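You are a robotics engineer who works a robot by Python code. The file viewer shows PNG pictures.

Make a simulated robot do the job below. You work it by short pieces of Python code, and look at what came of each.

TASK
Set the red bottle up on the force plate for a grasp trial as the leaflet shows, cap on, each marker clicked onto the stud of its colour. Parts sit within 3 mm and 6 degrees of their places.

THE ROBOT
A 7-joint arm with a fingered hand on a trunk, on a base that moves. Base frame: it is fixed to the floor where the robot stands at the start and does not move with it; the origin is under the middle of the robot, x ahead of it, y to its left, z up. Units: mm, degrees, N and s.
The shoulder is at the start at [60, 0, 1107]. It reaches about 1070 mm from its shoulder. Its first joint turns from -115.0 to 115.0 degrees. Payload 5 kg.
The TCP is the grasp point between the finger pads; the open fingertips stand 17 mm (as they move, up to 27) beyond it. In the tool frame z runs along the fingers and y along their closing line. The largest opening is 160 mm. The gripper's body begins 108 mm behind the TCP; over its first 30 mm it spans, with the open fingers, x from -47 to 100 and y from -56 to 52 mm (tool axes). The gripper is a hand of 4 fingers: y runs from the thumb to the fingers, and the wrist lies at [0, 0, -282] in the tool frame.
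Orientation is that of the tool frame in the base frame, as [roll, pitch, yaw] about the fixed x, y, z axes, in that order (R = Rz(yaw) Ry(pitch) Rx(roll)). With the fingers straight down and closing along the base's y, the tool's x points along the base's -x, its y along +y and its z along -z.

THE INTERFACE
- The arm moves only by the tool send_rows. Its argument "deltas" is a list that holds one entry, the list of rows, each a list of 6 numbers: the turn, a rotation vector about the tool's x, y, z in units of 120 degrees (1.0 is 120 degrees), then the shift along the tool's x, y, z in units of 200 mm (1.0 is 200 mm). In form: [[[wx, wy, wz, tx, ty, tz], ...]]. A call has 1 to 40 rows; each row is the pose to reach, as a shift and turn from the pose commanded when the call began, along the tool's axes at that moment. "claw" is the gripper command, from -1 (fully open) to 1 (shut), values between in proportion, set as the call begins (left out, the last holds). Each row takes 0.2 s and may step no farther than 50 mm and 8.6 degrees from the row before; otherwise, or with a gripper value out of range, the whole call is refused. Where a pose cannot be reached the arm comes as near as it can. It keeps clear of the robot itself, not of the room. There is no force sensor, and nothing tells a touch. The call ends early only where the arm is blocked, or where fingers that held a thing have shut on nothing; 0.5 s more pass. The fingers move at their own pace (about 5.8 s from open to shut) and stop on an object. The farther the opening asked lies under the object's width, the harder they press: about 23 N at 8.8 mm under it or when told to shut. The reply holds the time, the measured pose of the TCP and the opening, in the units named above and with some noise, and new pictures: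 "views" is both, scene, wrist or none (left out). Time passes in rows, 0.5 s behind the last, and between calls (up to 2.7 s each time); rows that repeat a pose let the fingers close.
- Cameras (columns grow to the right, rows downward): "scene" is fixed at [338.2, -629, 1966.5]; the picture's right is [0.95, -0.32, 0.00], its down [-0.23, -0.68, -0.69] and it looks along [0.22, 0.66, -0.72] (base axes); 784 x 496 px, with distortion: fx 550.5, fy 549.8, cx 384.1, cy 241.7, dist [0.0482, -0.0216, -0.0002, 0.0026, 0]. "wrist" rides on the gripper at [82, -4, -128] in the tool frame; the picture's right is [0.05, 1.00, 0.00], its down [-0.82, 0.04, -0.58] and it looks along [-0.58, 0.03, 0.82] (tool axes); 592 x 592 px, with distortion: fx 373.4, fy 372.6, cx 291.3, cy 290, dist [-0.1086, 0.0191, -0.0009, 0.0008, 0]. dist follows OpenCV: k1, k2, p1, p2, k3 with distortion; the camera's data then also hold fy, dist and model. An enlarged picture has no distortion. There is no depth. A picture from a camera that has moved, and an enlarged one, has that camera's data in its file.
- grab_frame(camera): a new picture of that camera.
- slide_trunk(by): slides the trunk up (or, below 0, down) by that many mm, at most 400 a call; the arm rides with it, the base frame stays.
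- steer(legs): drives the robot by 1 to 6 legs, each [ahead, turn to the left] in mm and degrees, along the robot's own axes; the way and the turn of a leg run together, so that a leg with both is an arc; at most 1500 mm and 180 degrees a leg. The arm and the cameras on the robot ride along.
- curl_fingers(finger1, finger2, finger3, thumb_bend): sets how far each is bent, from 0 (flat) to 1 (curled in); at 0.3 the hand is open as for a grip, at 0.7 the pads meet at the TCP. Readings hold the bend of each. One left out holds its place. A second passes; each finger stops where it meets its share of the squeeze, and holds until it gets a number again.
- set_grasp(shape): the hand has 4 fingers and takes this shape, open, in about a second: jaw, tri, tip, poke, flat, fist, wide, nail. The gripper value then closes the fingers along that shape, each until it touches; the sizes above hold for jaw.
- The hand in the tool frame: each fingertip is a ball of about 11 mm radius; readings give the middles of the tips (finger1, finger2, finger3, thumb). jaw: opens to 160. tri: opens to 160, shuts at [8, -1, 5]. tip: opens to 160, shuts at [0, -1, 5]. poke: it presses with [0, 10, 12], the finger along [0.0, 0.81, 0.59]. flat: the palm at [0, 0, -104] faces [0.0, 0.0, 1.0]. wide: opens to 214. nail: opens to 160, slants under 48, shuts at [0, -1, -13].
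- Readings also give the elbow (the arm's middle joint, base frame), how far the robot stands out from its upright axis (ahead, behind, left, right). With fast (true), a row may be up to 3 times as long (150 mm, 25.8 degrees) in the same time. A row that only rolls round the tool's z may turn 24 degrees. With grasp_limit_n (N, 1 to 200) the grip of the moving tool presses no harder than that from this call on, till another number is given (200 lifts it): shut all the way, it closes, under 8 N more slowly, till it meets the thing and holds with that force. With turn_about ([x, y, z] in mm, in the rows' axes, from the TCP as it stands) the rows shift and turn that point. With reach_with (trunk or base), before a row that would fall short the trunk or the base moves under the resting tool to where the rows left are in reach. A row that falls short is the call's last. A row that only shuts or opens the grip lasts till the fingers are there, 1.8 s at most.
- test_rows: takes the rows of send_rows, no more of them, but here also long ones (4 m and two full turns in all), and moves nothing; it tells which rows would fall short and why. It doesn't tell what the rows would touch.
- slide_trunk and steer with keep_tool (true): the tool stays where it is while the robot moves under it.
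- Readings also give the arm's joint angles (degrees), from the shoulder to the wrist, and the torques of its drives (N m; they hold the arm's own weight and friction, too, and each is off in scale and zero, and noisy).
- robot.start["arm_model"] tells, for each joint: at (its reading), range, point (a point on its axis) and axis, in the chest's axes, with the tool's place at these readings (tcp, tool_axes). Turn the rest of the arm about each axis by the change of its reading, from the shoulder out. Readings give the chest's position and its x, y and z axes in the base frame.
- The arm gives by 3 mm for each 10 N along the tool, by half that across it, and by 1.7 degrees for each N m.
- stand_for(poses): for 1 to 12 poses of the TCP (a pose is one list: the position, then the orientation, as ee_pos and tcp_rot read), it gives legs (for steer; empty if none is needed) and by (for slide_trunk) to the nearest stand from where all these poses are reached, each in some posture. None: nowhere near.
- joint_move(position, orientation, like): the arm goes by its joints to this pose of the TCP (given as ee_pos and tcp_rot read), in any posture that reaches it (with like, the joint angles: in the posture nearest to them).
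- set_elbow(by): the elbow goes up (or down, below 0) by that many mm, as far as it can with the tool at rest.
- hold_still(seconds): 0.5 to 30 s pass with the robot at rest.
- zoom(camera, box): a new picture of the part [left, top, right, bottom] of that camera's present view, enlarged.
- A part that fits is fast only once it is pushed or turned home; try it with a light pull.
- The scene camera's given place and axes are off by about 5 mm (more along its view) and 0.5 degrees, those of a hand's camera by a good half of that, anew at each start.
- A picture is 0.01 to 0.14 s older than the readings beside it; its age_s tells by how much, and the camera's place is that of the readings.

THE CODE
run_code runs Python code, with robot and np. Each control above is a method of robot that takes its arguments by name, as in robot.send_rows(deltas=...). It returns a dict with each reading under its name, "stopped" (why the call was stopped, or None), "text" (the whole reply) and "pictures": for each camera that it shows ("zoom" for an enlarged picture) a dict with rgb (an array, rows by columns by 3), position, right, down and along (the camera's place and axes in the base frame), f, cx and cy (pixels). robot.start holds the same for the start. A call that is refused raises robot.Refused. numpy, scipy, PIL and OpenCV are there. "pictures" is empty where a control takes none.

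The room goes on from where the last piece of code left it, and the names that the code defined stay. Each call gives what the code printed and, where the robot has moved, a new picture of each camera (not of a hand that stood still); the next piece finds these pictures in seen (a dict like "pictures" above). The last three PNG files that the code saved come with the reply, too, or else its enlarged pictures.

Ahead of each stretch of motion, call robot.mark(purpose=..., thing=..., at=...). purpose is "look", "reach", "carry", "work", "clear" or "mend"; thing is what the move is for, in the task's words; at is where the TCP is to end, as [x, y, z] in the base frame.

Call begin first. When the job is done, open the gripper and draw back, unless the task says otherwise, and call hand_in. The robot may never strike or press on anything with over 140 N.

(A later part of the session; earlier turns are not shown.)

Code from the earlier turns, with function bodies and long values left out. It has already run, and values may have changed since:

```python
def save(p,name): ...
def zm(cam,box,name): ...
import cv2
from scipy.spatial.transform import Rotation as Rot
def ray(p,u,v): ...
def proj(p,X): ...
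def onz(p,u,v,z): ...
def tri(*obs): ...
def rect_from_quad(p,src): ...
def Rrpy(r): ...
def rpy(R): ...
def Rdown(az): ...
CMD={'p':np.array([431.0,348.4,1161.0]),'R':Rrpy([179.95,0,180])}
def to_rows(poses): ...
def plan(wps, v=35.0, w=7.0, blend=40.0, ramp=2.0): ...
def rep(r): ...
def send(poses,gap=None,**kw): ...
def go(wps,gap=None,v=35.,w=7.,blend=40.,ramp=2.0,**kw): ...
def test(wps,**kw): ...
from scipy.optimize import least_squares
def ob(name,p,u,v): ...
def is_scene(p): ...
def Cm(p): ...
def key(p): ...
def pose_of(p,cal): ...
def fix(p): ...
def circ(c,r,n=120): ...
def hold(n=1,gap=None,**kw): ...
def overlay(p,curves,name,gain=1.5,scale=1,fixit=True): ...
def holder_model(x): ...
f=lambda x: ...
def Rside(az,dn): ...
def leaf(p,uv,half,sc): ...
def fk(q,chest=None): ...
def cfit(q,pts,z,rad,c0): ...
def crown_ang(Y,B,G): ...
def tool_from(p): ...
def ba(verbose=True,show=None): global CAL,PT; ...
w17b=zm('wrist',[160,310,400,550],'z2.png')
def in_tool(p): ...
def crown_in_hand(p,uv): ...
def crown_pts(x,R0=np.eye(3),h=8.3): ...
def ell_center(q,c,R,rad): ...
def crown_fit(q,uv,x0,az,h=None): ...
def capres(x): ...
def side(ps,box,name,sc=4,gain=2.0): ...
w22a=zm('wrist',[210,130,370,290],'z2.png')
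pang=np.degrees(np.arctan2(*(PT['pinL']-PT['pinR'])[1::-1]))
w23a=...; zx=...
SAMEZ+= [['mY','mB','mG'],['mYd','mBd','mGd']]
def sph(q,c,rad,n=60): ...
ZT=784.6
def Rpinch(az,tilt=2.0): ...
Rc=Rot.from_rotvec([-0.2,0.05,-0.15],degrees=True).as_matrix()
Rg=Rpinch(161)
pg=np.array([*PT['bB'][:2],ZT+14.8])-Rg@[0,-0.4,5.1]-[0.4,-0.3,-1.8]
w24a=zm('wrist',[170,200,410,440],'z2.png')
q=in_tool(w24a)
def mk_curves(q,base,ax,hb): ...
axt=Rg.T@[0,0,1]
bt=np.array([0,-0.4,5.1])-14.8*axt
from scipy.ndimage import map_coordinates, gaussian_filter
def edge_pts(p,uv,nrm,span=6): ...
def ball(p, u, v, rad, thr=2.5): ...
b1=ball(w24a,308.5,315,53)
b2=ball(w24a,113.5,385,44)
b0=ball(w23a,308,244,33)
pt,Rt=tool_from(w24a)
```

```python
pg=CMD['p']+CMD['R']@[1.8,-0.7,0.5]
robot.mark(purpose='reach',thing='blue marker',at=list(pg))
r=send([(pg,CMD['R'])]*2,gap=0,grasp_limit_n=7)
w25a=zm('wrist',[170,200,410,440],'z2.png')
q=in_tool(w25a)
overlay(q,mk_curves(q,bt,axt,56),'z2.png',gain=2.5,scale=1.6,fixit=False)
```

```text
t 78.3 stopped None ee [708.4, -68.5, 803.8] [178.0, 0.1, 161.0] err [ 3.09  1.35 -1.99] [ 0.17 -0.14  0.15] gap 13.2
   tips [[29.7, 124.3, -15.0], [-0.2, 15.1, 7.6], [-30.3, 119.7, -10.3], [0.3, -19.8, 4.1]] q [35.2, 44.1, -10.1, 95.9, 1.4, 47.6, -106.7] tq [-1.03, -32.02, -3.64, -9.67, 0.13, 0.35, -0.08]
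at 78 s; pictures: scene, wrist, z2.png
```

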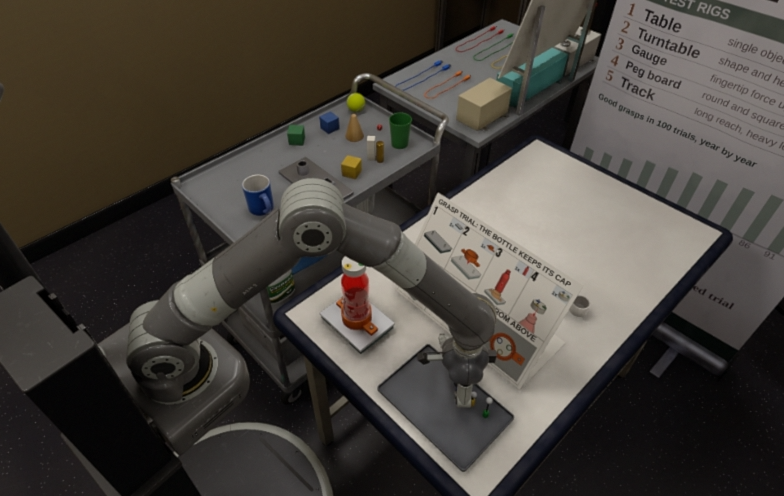

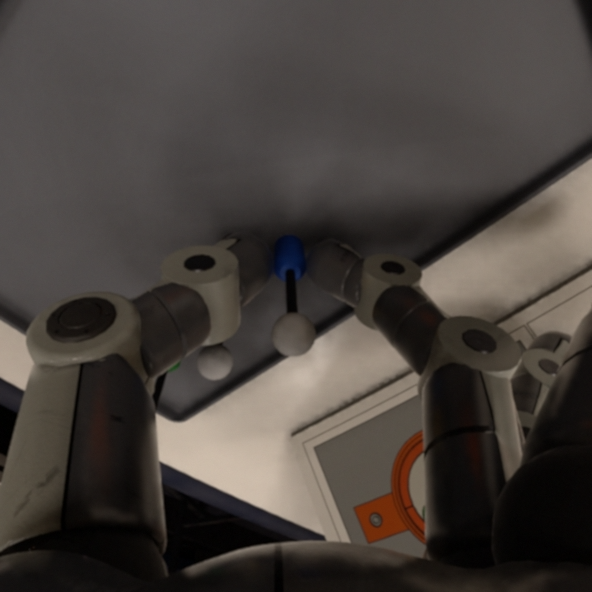

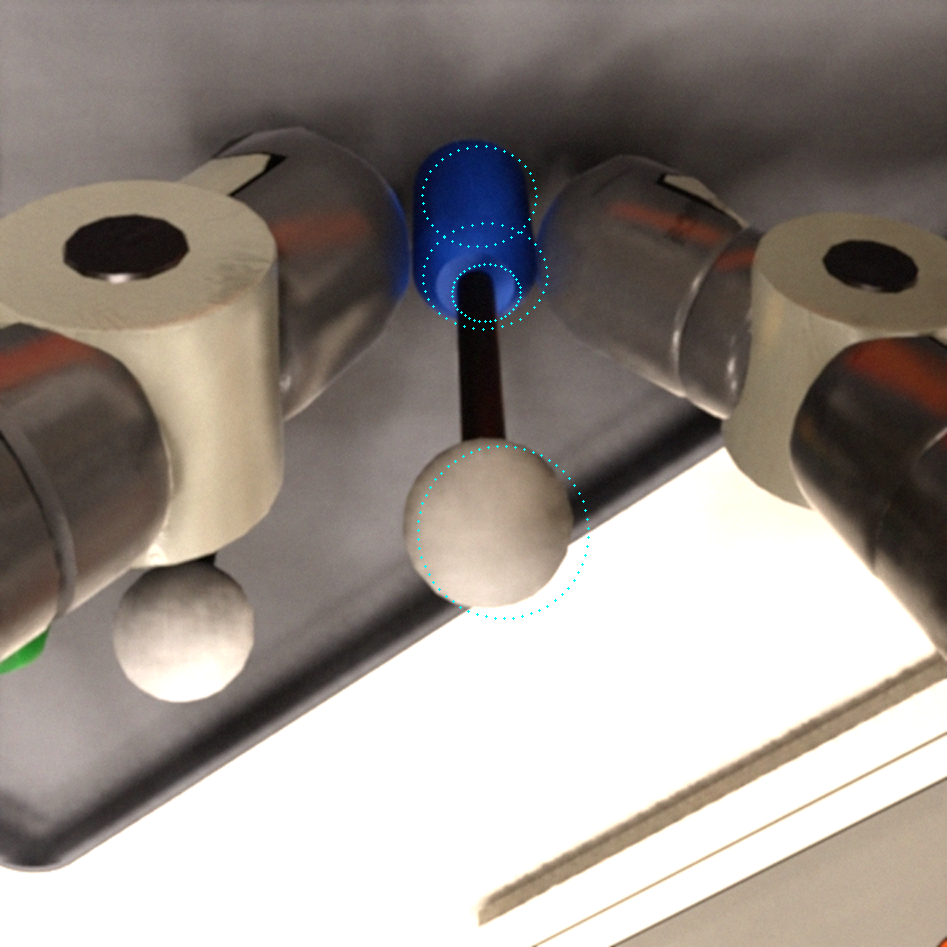

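```python
r=hold(1,gap=0,grasp_limit_n=20)
w26a=zm('wrist',[170,200,410,440],'z2.png')
q=in_tool(w26a)
overlay(q,mk_curves(q,bt,axt,56),'z2.png',gain=2.5,scale=1.6,fixit=False)
```

```text
t 79.1 stopped None ee [708.4, -68.4, 803.7] [178.0, 0.1, 161.0] err [ 3.09  1.45 -2.09] [ 0.17 -0.14  0.15] gap 8.9
   tips [[30.0, 115.0, -6.9], [-0.1, 11.9, 7.2], [-30.1, 113.9, -5.6], [-0.5, -16.7, 3.2]] q [35.2, 44.1, -10.1, 95.9, 1.4, 47.6, -106.7] tq [-0.7, -31.94, -3.88, -9.48, 0.09, 0.3, -0.09]
at 79 s; pictures: scene, wrist, z2.png
```

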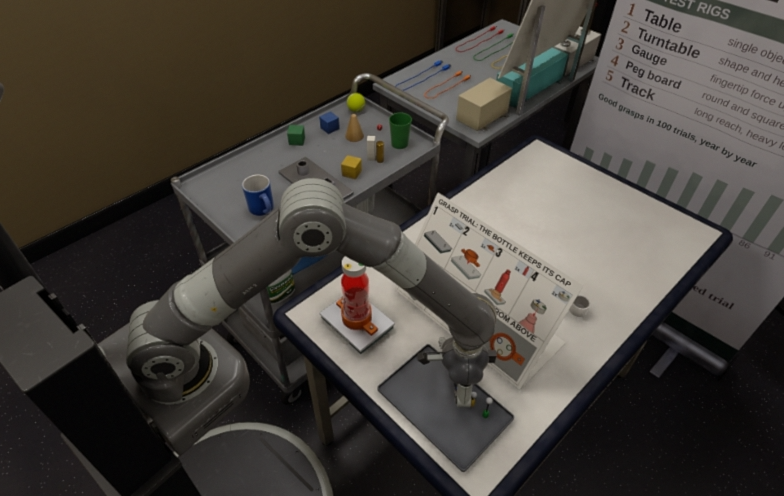

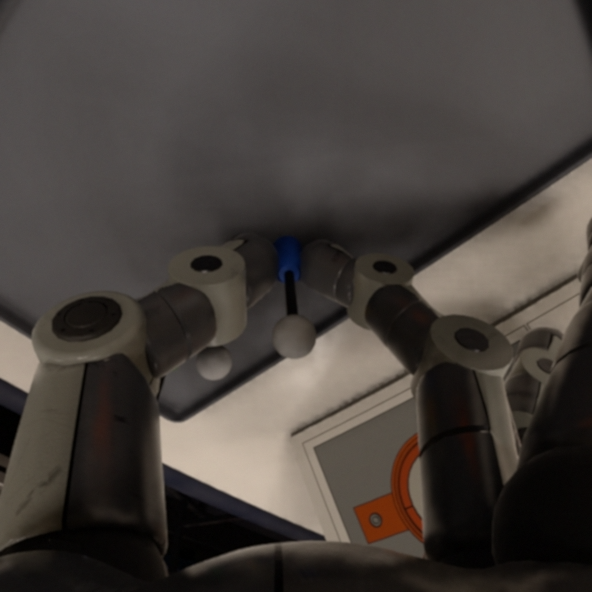

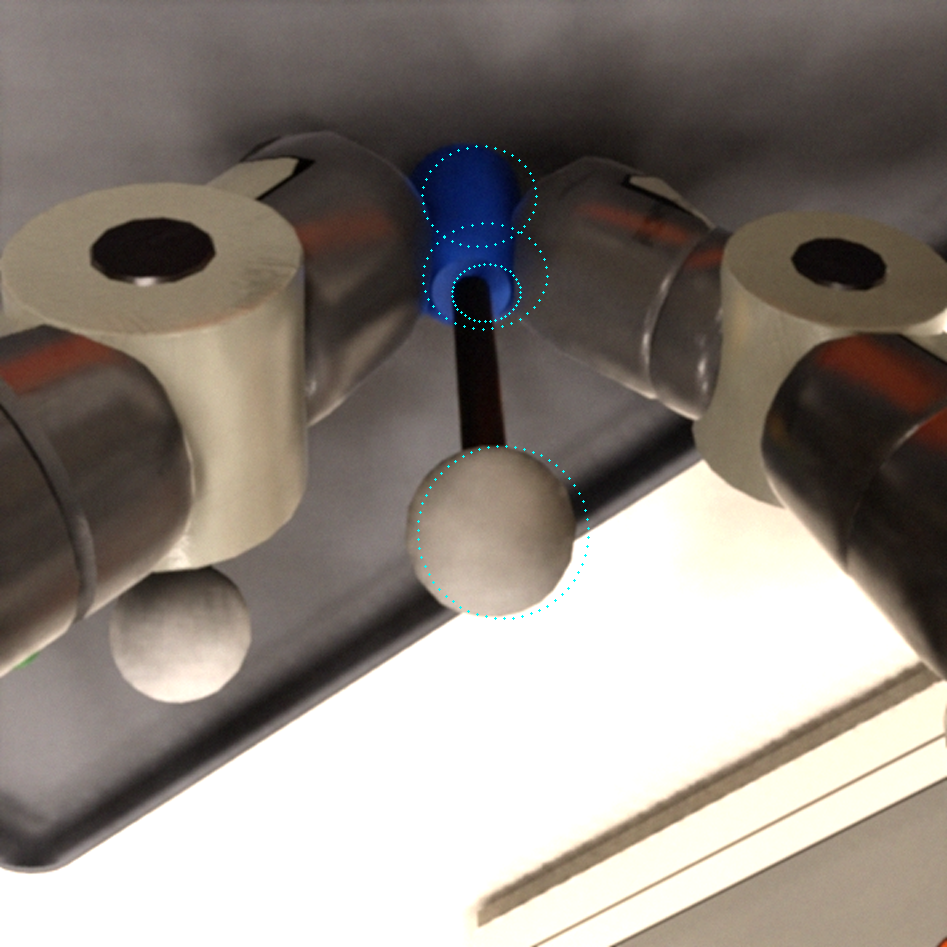

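```python
bt=np.array([0,-1.4,5.1])-14.8*axt
Rp=Rpinch(100); pp=PT['mB']+[0,0,10]-Rp@bt-[1.5,0,-0.5]
wp=[(CMD['p']+[0,0,95],CMD['R']),(pp+[25,-60,30],Rc@Rpinch(105)),(pp,Rc@Rp)]
t=test(wp,v=26,ramp=3)
if 'every row is in reach' in t['text']:
    robot.mark(purpose='carry',thing='blue marker',at=list(pp))
    r=go(wp,v=26,ramp=3)
    zz=zm('scene',[305,220,405,300],'z1.png')
    w27a=zm('wrist',[170,170,410,410],'z2.png')
    side([zz],(290,80,490,330),'z1.png',gain=1.6)
```

```text
22 every row is in reach
fingertips at the last pose, as now bent (base frame): [[651.0, 265.0, 1073.0], [555.0, 218.0, 1057.0], [660.0, 206.0, 1071.0], [526.0, 212.0, 1059.0]]
t 84.0 stopped None ee [542.0, 215.6, 1061.4] [178.0, 0.2, 100.1] err [-0.3   0.15 -1.06] [ 0.   -0.08  0.25] gap 8.8
   tips [[29.8, 94.5, 5.4], [-0.1, 11.9, 7.2], [-30.2, 95.0, 5.0], [-0.5, -16.7, 3.2]] q [-5.5, 3.2, -13.4, 114.6, -19.4, 71.1, -8.1] tq [-0.27, -17.89, -1.79, -12.94, 0.12, 0.17, -0.14]
at 84 s; pictures: scene, wrist, z2.png, z1.png
```

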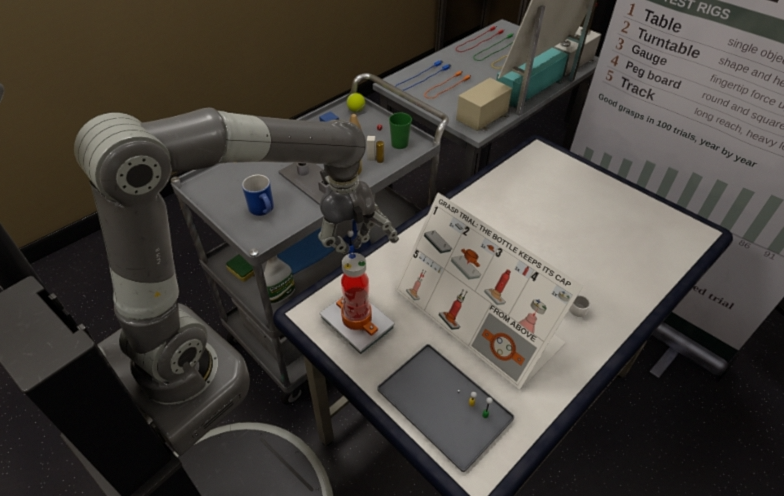

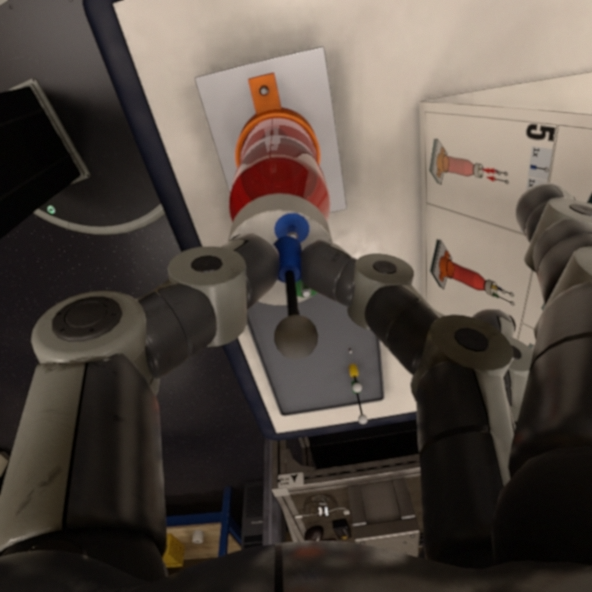

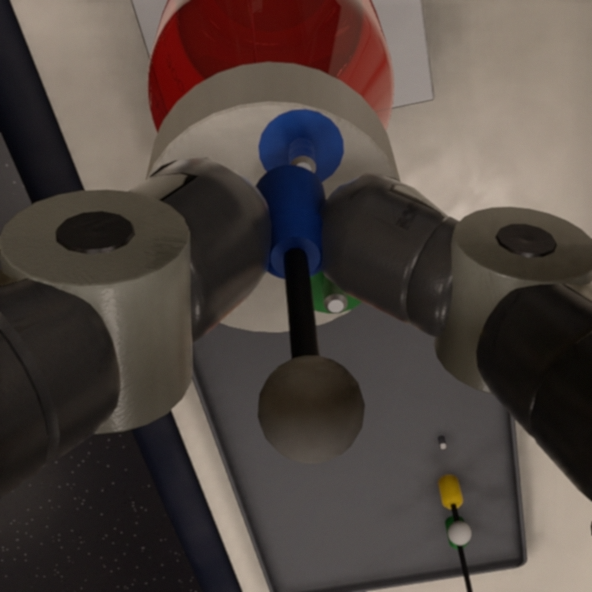

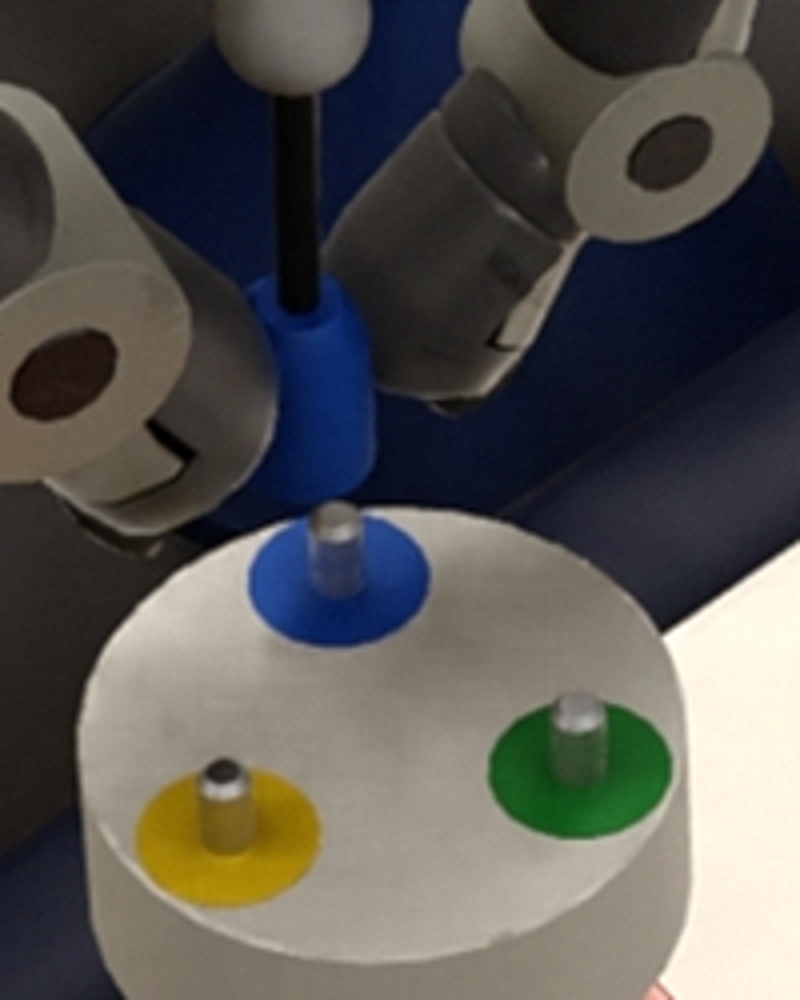

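```python
w27b=zm('wrist',[240,195,350,305],'z3.png')
w27c=zm('wrist',[165,0,415,250],'z2.png')
bw=ball(w27a,311,409,53);bs=ball(zz,363.5,84,19.5);print(bw,bs)
side([zz],(310,50,420,250),'z1.png',sc=5,gain=2.2)
```

```text
(np.float64(310.63686412751485), np.float64(408.6222551740928), np.float64(118.62500800569694), np.float64(0.031137318331507124)) (np.float64(362.6891359402809), np.float64(83.77497247822133), np.float64(1240.6164172008553), np.float64(0.028808432073506474))
at 84 s; pictures: z3.png, z2.png, z1.png
```

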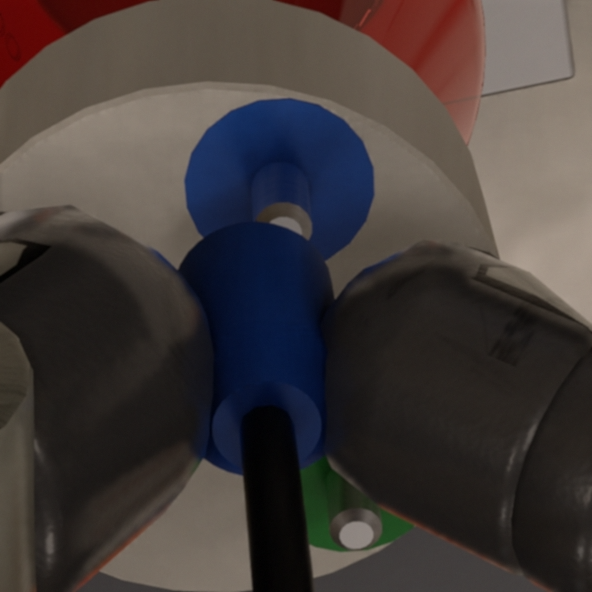

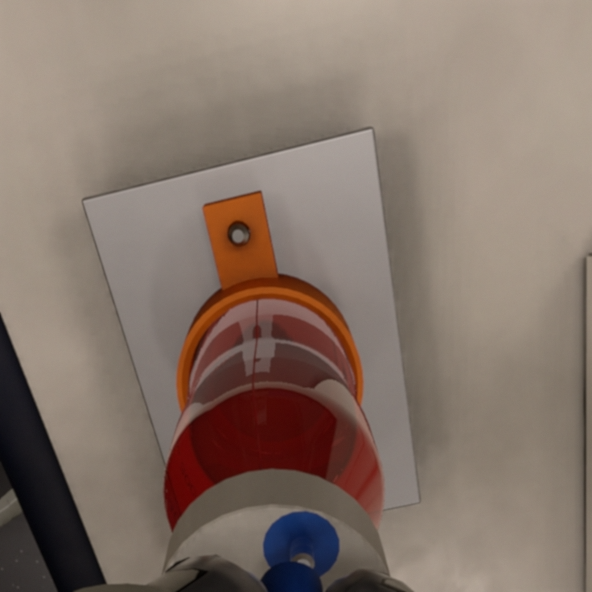

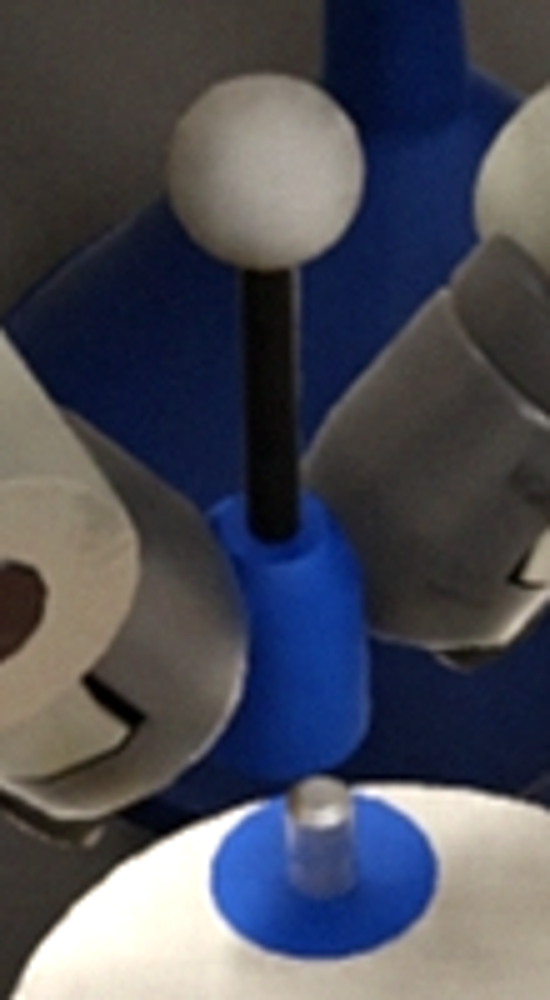

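```python
ob('mG',w27b,356.5,534.5);ob('mB',w27b,284.5,232);ob('mBd',w27b,280,183);ob('pinL',w27c,238.5,236);ob('c_left',w27c,83.5,200.5);ob('c_far',w27c,372,128.5);ob('c_right',w27c,420,501)
ba(show=['mY','mB','mG','mBd'])
def mk_fit(hb,balls,tops,rims,x0):
    def f(x):
        ax=np.array([np.sin(np.radians(x[3])),np.sin(np.radians(x[4])),1]);ax/=np.linalg.norm(ax);b=x[:3];o_=[]
        for lst,h,w in ((balls,hb,1),(tops,20,0.6)):
            for p,u,v in lst:
                o,d=ray(fix(p),u,v);o_+=list(w*np.cross(b+ax*h-o,d))
        for p,u,v in rims:
            o,d=ray(fix(p),u,v);X=o+d*((b-o)@ax)/(d@ax);o_.append(0.5*(np.linalg.norm(X-b)-6.5))
        return o_
    s=least_squares(f,[*x0,0,0]);print('base',s.x[:3],'lean to x,y',s.x[3:],'res',np.abs(s.fun).max());return s.x
S5=lambda u,v,l=310,t=50,k=5:(l+(u+.5)/k-.5,t+(v+.5)/k-.5)
xm=mk_fit(56,[(w27a,*bw[:2]),(zz,*bs[:2])],[(w27b,266.5,425),(zz,*S5(274.5,522))],[(w27b,*a) for a in [(256,223),(200,240),(312,245),(179,272),(333,290)]]+[(zz,*S5(*a)) for a in [(280,780),(340,760),(369,712),(225,762)]],PT['mB']+[0,0,9])
print(xm[:3]-PT['mB'], tri((fix(w27b),284.5,232),(fix(zz),*S5(319,796))),tri((fix(w27b),280,183),(fix(zz),*S5(324,873))))
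pt,Rt=tool_from(w27b);print('off',pt-CMD['p'],'base in tool',Rt.T@(xm[:3]-pt))
```

```text
cost 66.99487667676229 scene [-5.38 -3.83  0.29 -0.13  0.24  0.21] [2.2  1.93 1.99 0.07 0.09 0.06] 
wrist [-0.81 -0.6   5.62 -0.   -0.02 -0.  ] [0.55 0.54 0.87 0.07 0.06 0.08]
mB [ 543.3   215.72 1031.11] [0.54 0.53 0.89] [0.4, 0.8, 0.0]
mBd [ 543.11  215.94 1022.35] [0.53 0.52 0.89] [0.4, 0.1, 0.5]
mG [ 557.46  185.88 1031.17] [0.53 0.53 0.89] [0.7, 0.7, 0.4]
mY [ 524.66  188.43 1031.16] [0.55 0.54 0.89] [0.1, 0.2]
base [ 540.39  215.05 1041.76] lean to x,y [1.48 0.22] res 0.12353685690250904
[-2.91 -0.67 10.64] (array([ 543.13,  215.77, 1031.15]), [0.16, 0.16]) (array([ 543.09,  216.05, 1022.36]), [0.03, 0.03])
off [-0.23  0.2  -0.31] base in tool [-0.26 -2.43 20.33]
at 84 s; pictures: none, as the robot has not moved
```

```python
def align(xm,target):
    dR=Rot.from_rotvec([xm[4],-xm[3],0],degrees=True).as_matrix()
    rel=pt-xm[:3]
    p=CMD['p']+(dR@rel-rel)+[target[0]-xm[0],target[1]-xm[1],0]
    return p,dR@CMD['R']
p0,Rp=align(xm,[543.15,215.8])
robot.mark(purpose='carry',thing='blue marker',at=list(p0-[0,0,17]))
r=send([(p0-[0,0,d],Rp) for d in (2,5,8,10,12,14.5,17)])
z28=zm('scene',[305,220,405,300],'z1.png')
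w28a=zm('wrist',[170,170,410,410],'z2.png')
side([zz,z28],(290,50,490,330),'z1.png',gain=1.6,sc=3.5)
```

```text
t 85.6 stopped None ee [545.0, 216.1, 1045.2] [176.5, 0.3, 100.3] err [ 0.46 -0.02 -0.3 ] [-0.06 -0.1   0.46] gap 8.9
   tips [[29.8, 94.5, 5.4], [-0.1, 11.9, 7.2], [-30.2, 95.0, 5.0], [-0.5, -16.7, 3.2]] q [-5.5, 3.6, -13.2, 116.7, -18.3, 66.2, -6.0] tq [-0.77, -17.49, -1.51, -12.12, 0.04, 0.02, -0.06]
at 86 s; pictures: scene, wrist, z2.png, z1.png
```

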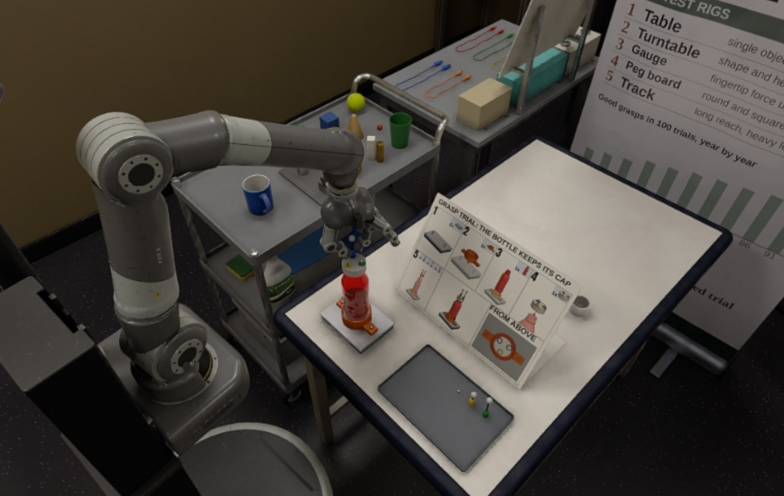

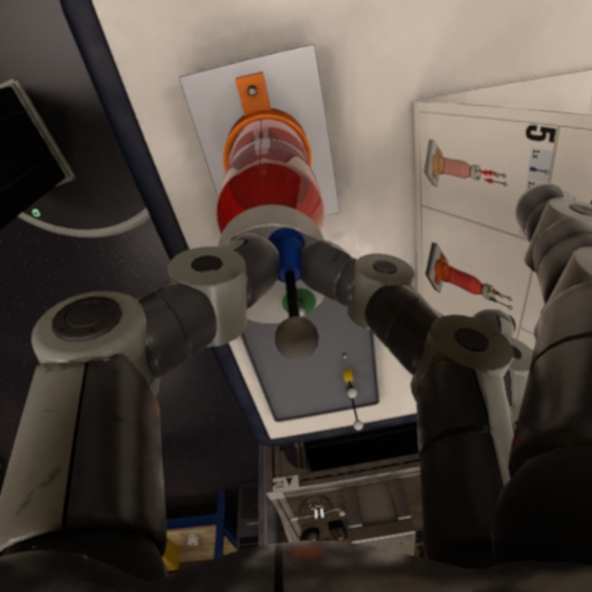

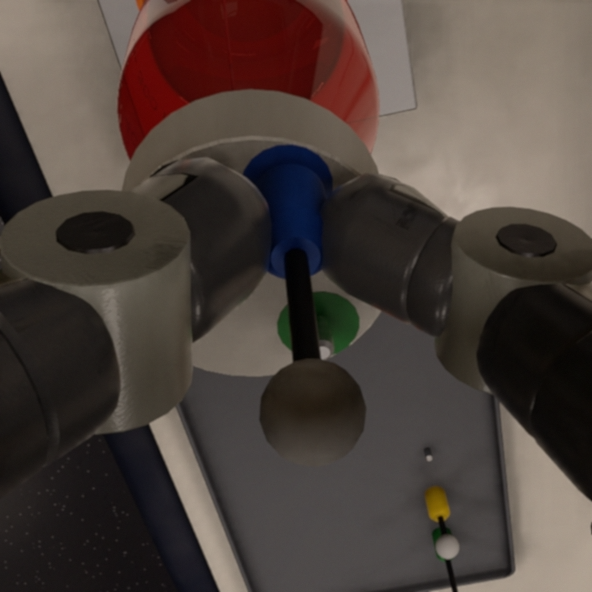

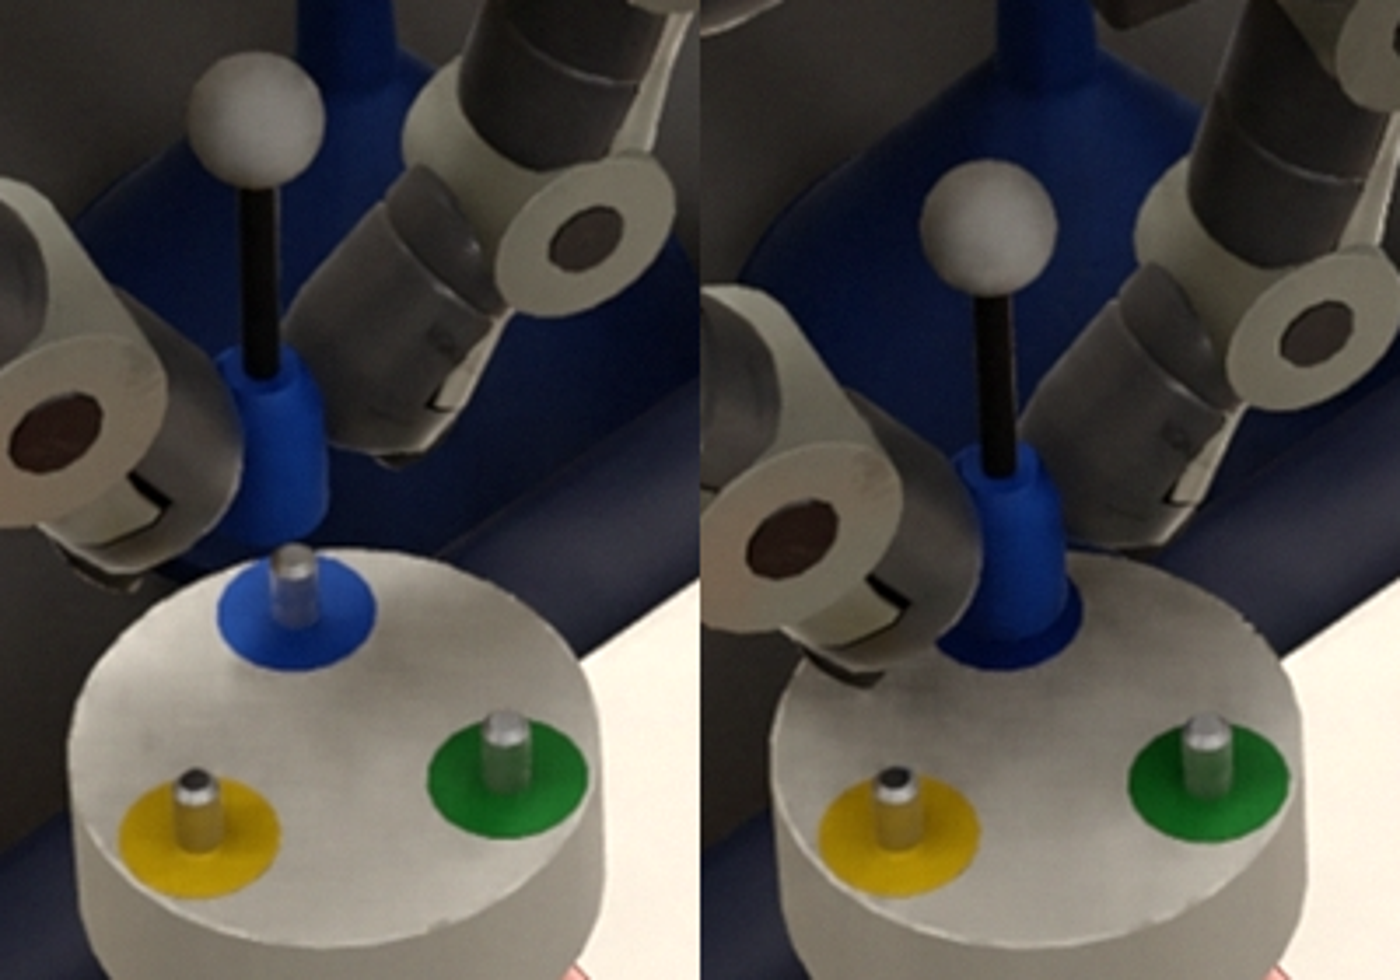

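```python
pb0=CMD['p'].copy()
robot.mark(purpose='work',thing='blue marker',at=list(pb0-[0,0,7.5]))
r=send([(pb0+[-0.4,0,-d],CMD['R']) for d in (2,4,6,7.5)])
z29=zm('scene',[305,220,405,300],'z1.png')
w29a=zm('wrist',[170,170,410,410],'z2.png')
side([z28,z29],(290,50,490,330),'z1.png',gain=1.6,sc=3.5)
print(ball(z28,372,115,19.5),ball(z29,372,119,19.5),proj(fix(z29),PT['mBd']+[0,0,56]))
```

```text
t 86.6 stopped None ee [544.7, 216.4, 1041.4] [176.3, 0.3, 100.2] err [0.56 0.28 3.4 ] [-0.03 -0.29  0.36] gap 8.9
   tips [[29.8, 94.5, 5.4], [-0.1, 11.9, 7.2], [-30.2, 95.0, 5.0], [-0.5, -16.7, 3.2]] q [-5.5, 3.8, -13.2, 117.1, -17.9, 65.2, -5.7] tq [0.31, -12.86, -2.49, -7.85, -0.12, 0.07, -0.14]
(np.float64(371.90120237609676), np.float64(114.55323283842925), np.float64(1249.2098977150245), np.float64(0.023567085941467614)) (np.float64(371.10595636828884), np.float64(117.90528904457656), np.float64(1251.157122022665), np.float64(0.026754966681363346)) [[368.15 119.47]]
at 87 s; pictures: scene, wrist, z2.png, z1.png
```

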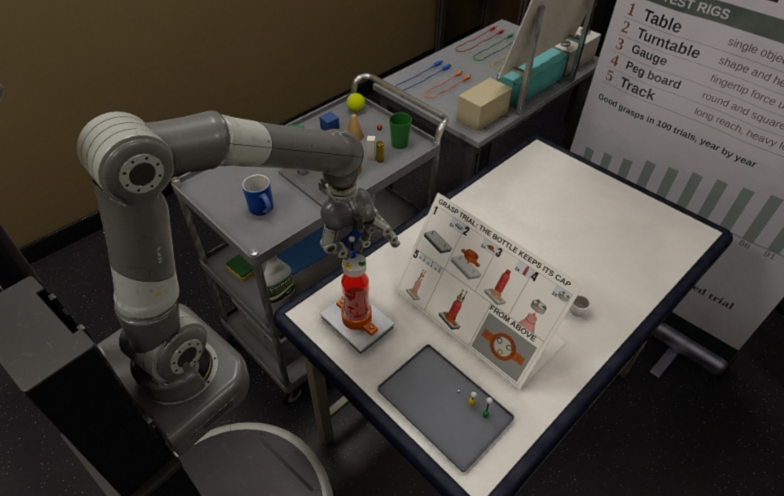

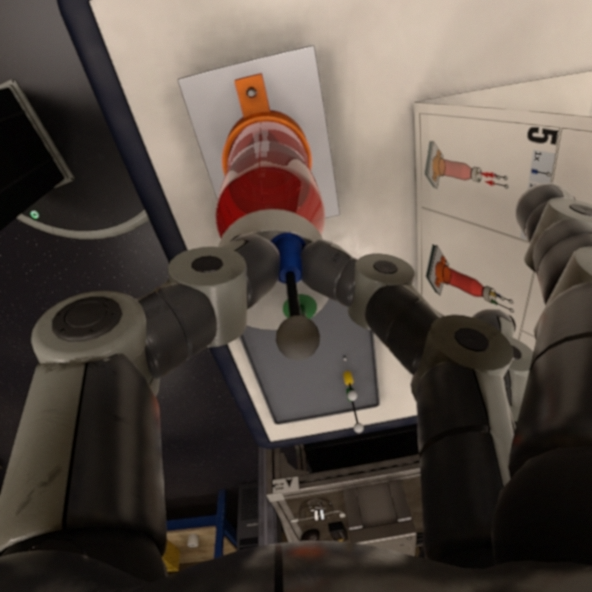

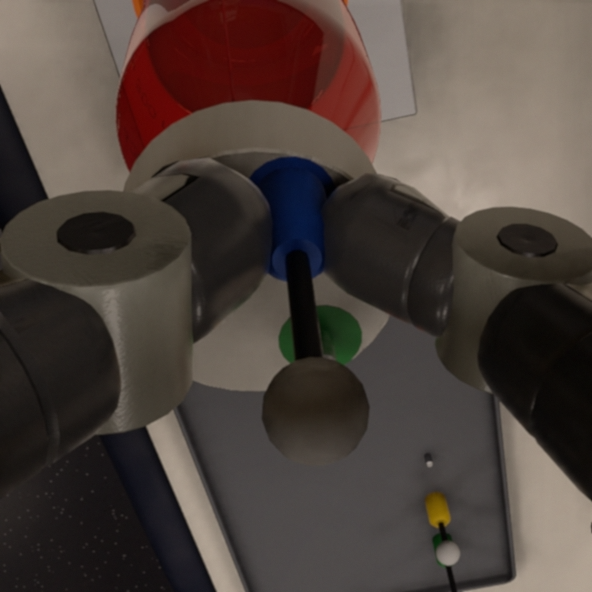

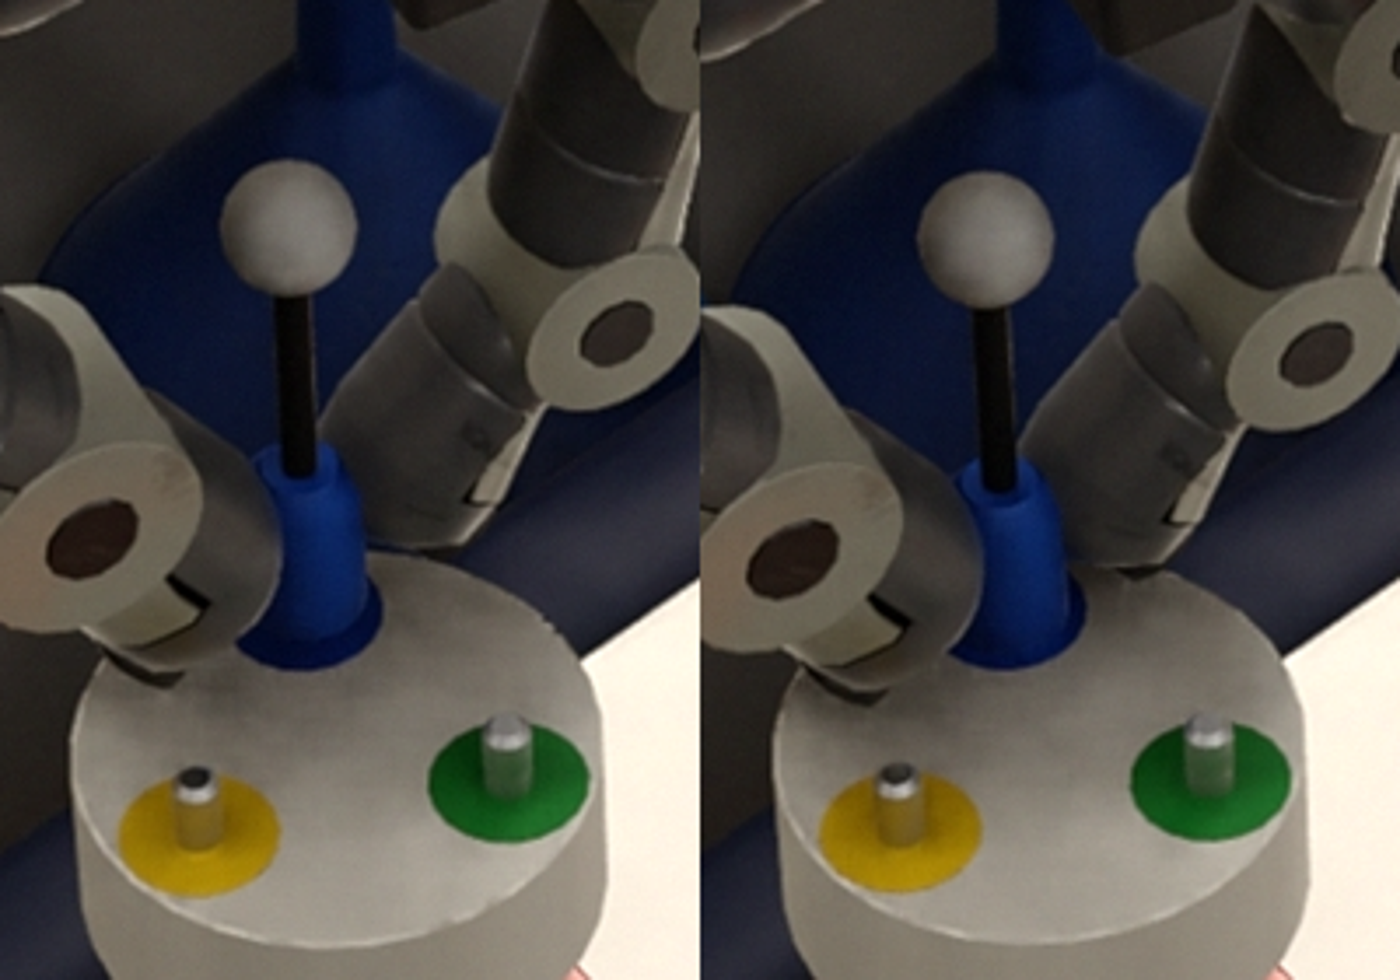

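```python
print((PT['pinL']+PT['pinR'])/2,(PT['mYd']+PT['mBd']+PT['mGd'])/3)
robot.mark(purpose='work',thing='blue marker',at=list(pb0+[0,0,0.5]))
r=send([(pb0+[-0.8,0,-d],CMD['R']) for d in (4,1.5,-0.5)])
z30=zm('scene',[305,220,405,300],'z1.png')
w30a=zm('wrist',[170,170,410,410],'z2.png')
side([z29,z30],(290,80,490,480),'z1.png',gain=1.6,sc=3)
print(ball(z30,371,113,19.5))
def shift(a,b,box):
    l,t,r_,bb=box
    A=cv2.cvtColor(np.asarray(a['rgb']).astype('uint8'),cv2.COLOR_RGB2GRAY).astype('float32');B=cv2.cvtColor(np.asarray(b['rgb']).astype('uint8'),cv2.COLOR_RGB2GRAY).astype('float32')
    k=4;T=cv2.resize(A[t:bb,l:r_],None,fx=k,fy=k,interpolation=cv2.INTER_CUBIC);S=cv2.resize(B[t-12:bb+12,l-12:r_+12],None,fx=k,fy=k,interpolation=cv2.INTER_CUBIC)
    m=cv2.matchTemplate(S,T,cv2.TM_CCOEFF_NORMED);_,v,_,loc=cv2.minMaxLoc(m);return loc[0]/k-12,loc[1]/k-12,round(v,2)
print('crown',shift(z29,z30,(405,248,462,330)),shift(z29,z30,(320,265,375,335)),'label',shift(z29,z30,(325,445,382,480)))
print('vs free: crown',shift(zx,z30,(405,248,462,330)),shift(zx,z30,(320,265,375,335)),'label',shift(zx,z30,(325,445,382,480)))
```

```text
[540.48 197.32 823.72] [ 541.63  196.86 1022.4 ]
t 87.6 stopped None ee [543.6, 215.6, 1046.2] [176.3, 0.2, 100.2] err [-0.14 -0.52  0.2 ] [ 0.07 -0.28  0.36] gap 9.3
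   tips [[29.8, 94.5, 5.4], [-0.1, 11.9, 7.2], [-30.2, 95.0, 5.0], [-0.5, -16.7, 3.2]] q [-5.5, 3.3, -13.2, 116.9, -18.4, 66.1, -5.9] tq [-0.7, -16.83, -1.66, -12.61, 0.01, 0.14, -0.1]
(np.float64(370.841890864225), np.float64(115.43623082308521), np.float64(1249.191729214057), np.float64(0.03217332124205674))
crown (-3.75, -2.75, 0.98) (-3.5, -3.5, 0.86) label (-0.75, 0.5, 0.99)
vs free: crown (-3.5, -2.0, 0.62) (-12.0, -3.5, 0.31) label (0.0, 0.25, 0.99)
at 88 s; pictures: scene, wrist, z2.png, z1.png
```

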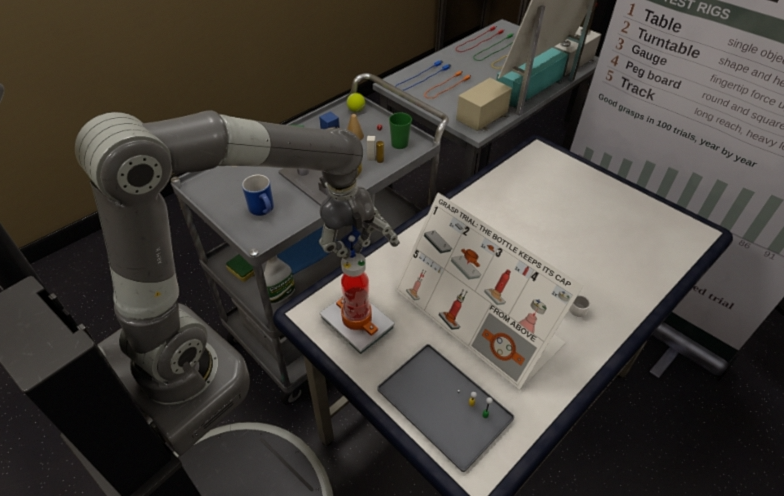

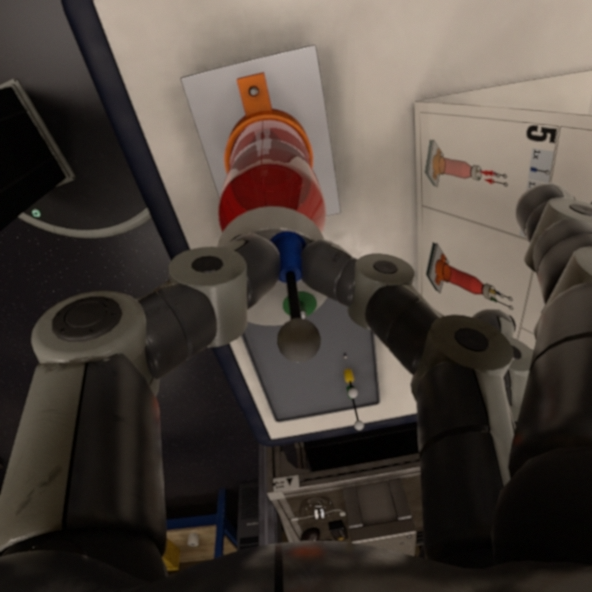

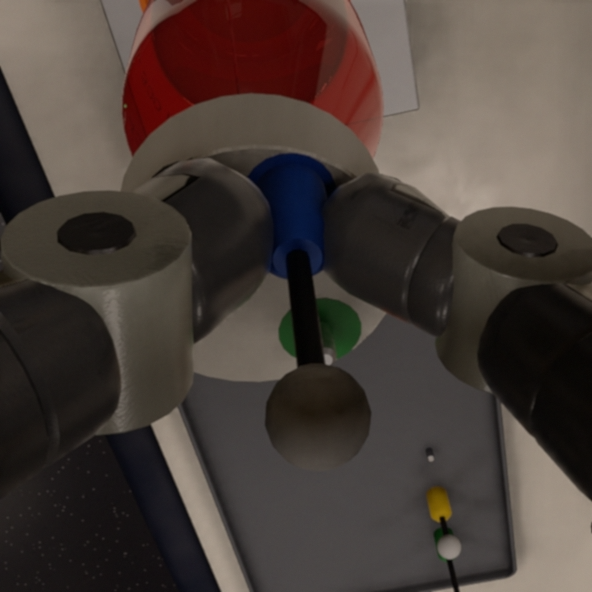

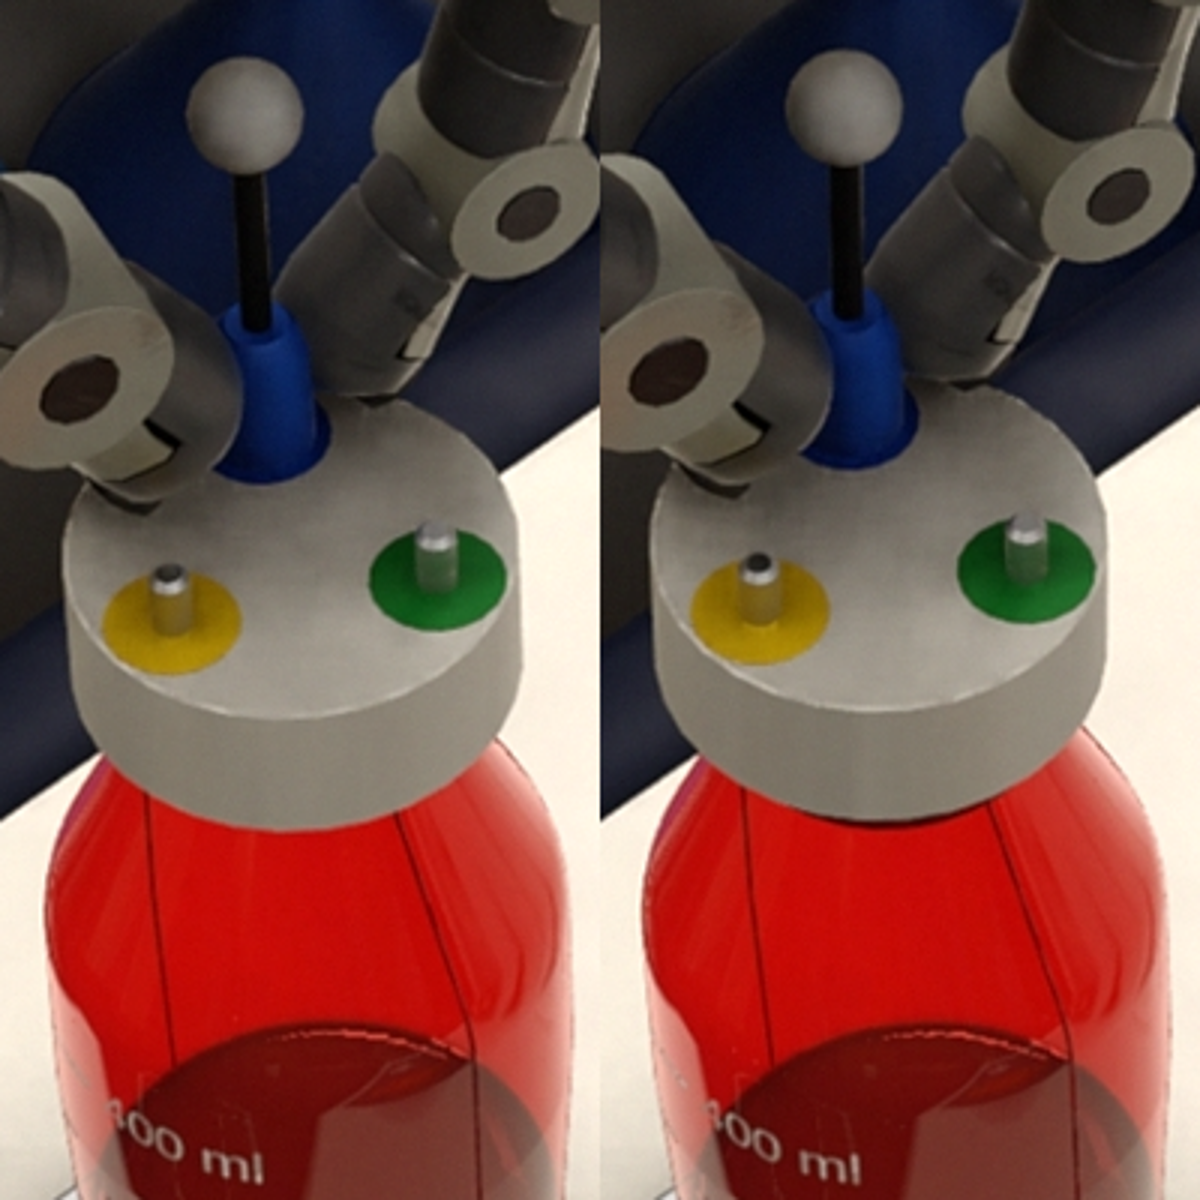

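```python
w30b=zm('wrist',[235,205,355,325],'z3.png')
def crown_model(x):
    R=Rot.from_rotvec(x[3:6],degrees=True).as_matrix()@Rot.from_euler('z',pang+90,degrees=True).as_matrix()
    cs=[x[:3]+R@[19*np.cos(np.radians(a)),19*np.sin(np.radians(a)),0] for a in (0,-120,120)]
    return cs,R
def disc_edges(p,x):
    # colour-to-white edges of the three discs
    q=fix(p);cs,R=crown_model(x);im=np.asarray(p['rgb']).astype(float);out=[]
    a=np.linspace(0,2*np.pi,72,endpoint=False)
    for k,c in enumerate(cs):
        uv=proj(q,c+8.45*(np.outer(np.cos(a),R[:,0])+np.outer(np.sin(a),R[:,1])));n=uv-uv.mean(0);n/=np.linalg.norm(n,axis=1)[:,None]
        e,st=edge_pts(p,uv,n,7 if not is_scene(p) else 4)
        for E,N in zip(e,n):
            if not(5<E[0]<im.shape[1]-5 and 5<E[1]<im.shape[0]-5): continue
            i_=im[int(round(E[1]-2.5*N[1])),int(round(E[0]-2.5*N[0]))];o_=im[int(round(E[1]+2.5*N[1])),int(round(E[0]+2.5*N[0]))]
            okc=[i_[0]>1.5*i_[2] and i_[1]>1.3*i_[2],i_[2]>1.4*i_[0],i_[1]>1.4*i_[0]][k]
            if okc and o_.min()>55 and o_.max()<1.45*o_.min(): out.append((k,p,E))
    return out
def crown2(ps,x0,its=3):
    x=np.array(x0,float)
    for _ in range(its):
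        E=sum([disc_edges(p,x) for p in ps],[]);RY=[(k,*ray(fix(p),*e)) for k,p,e in E]
        def f(x):
            cs,R=crown_model(x);n=R[:,2]
            return [np.linalg.norm(o+d*((cs[k]-o)@n)/(d@n)-cs[k])-8.45 for k,o,d in RY]+list(0.02*(x-x0))
        s=least_squares(f,x,loss='cauchy',f_scale=0.15);x=s.x
    print('crown',x,len(E),np.median(np.abs(s.fun)));return x
c0=np.array([541.6,196.9,1022.4,0,0,0.7])
xf=crown2([zx,w22a],c0)
for zs_,w_,bs_,bw_,dx in ((z28,w28a,(372,115),(313,412),0),(z29,w29a,(371,118),(316,411),0),(z30,w30a,(371,115),(318,417),1)):
    x=crown2([zs_,w_],c0+dx*np.array([-1,0,1.5,0,0,0]))
    b_,e_=tri((fix(zs_),*ball(zs_,*bs_,19.5)[:2]),(fix(w_),*ball(w_,*bw_,53)[:2]))
    cs,R=crown_model(x);print('   ball',b_,e_,'rel',b_-cs[1],'in crown axes',Rot.from_rotvec(x[3:6],degrees=True).inv().apply(b_-cs[1]))
```

```text
crown [ 541.47  196.69 1022.69   -0.03   -0.36    0.71] 394 0.056594773990558345
crown [ 541.75  197.24 1021.81   -0.23    0.27   -0.55] 194 0.05784952724707182
   ball [ 544.39  215.47 1080.87] [0.09, 0.09] rel [ 0.76 -0.69 59.14] in crown axes [ 0.49 -0.92 59.14]
crown [ 542.06  197.21 1022.04   -0.85    0.17   -1.22] 187 0.06706858594006704
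   ball [ 544.18  216.6  1078.01] [0.23, 0.23] rel [ 0.01  0.52 56.26] in crown axes [-0.16 -0.32 56.27]
crown [ 540.53  196.85 1025.15    1.14    1.43   -0.83] 191 0.07070067521586232
   ball [ 543.62  214.35 1081.7 ] [0.18, 0.18] rel [ 1.11 -1.39 56.22] in crown axes [-0.28 -0.27 56.25]
at 88 s; pictures: z3.png
```

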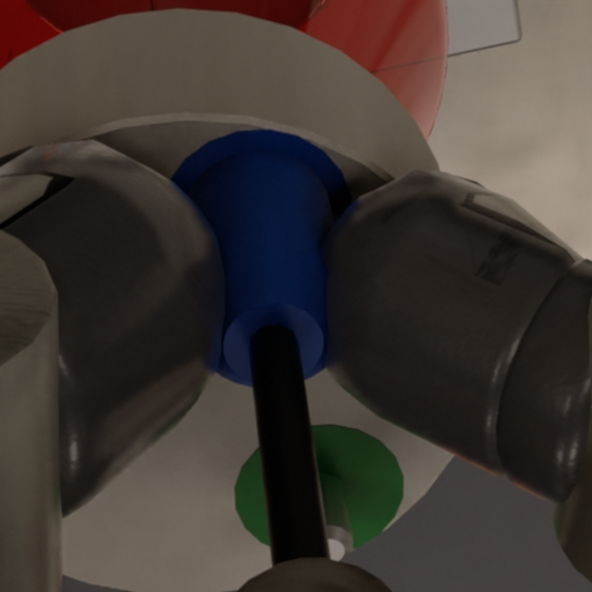

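```python
robot.mark(purpose='work',thing='blue marker',at=list(pb0+[-0.8,0,-3.5]))
r=send([(pb0+[-0.8,0,-d],CMD['R']) for d in (2,3.5)])
p0=CMD['p'].copy();R0=CMD['R'].copy()
OFF=np.array([2.3,0.4,-1.5])
Rg=Rpinch(161,2.5); pg=np.array([*PT['bG'][:2],PT['bG'][2]-70+14.8])-Rg@[0,-1.4,5.1]-OFF
ph=pg+[0,0,92]
ps=[(p0,R0)]*2+plan([(p0+[0,0,95],R0),(ph+[-25,50,90],Rc@Rg),(ph,Rc@Rg)],v=24,ramp=3,blend=25)
t=robot.test_rows(deltas=[to_rows(ps)]); print(len(ps),t['text'],pg)
if 'every row is in reach' in t['text']:
    robot.mark(purpose='reach',thing='green marker',at=list(ph))
    r=send(ps,gap=34)
    z31=zm('scene',[305,220,405,300],'z1.png')
    w31a=zm('wrist',[170,130,410,370],'z2.png')
```

```text
t 88.1 stopped None ee [544.2, 215.8, 1042.7] [176.5, 0.3, 100.1] err [ 0.46 -0.32  0.7 ] [-0.06 -0.1   0.26] gap 9.3
   tips [[29.8, 94.5, 5.4], [-0.1, 11.9, 7.2], [-30.2, 95.0, 5.0], [-0.5, -16.7, 3.2]] q [-5.5, 3.7, -13.2, 117.0, -18.1, 65.7, -5.9] tq [-0.44, -17.06, -1.89, -12.77, 0.0, 0.13, -0.12]
29 every row is in reach
fingertips at the last pose, as now bent (base frame): [[745.0, -41.0, 896.0], [746.0, -130.0, 891.0], [801.0, -61.0, 896.0], [737.0, -157.0, 893.0]] [ 740.03 -141.85  805.23]
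t 95.2 stopped None ee [743.6, -139.7, 895.1] [177.6, 0.2, 160.9] err [ 3.57  2.15 -2.13] [ 0.04 -0.21  0.05] gap 33.7
   tips [[30.1, 125.7, -13.9], [0.6, 27.0, 5.8], [-30.1, 125.1, -14.9], [0.1, -30.2, 4.1]] q [37.6, 43.1, -16.7, 82.5, -1.5, 66.3, -118.3] tq [-0.94, -33.87, -5.19, -11.05, 0.32, 0.29, -0.09]
at 95 s; pictures: scene, wrist, z1.png, z2.png
```

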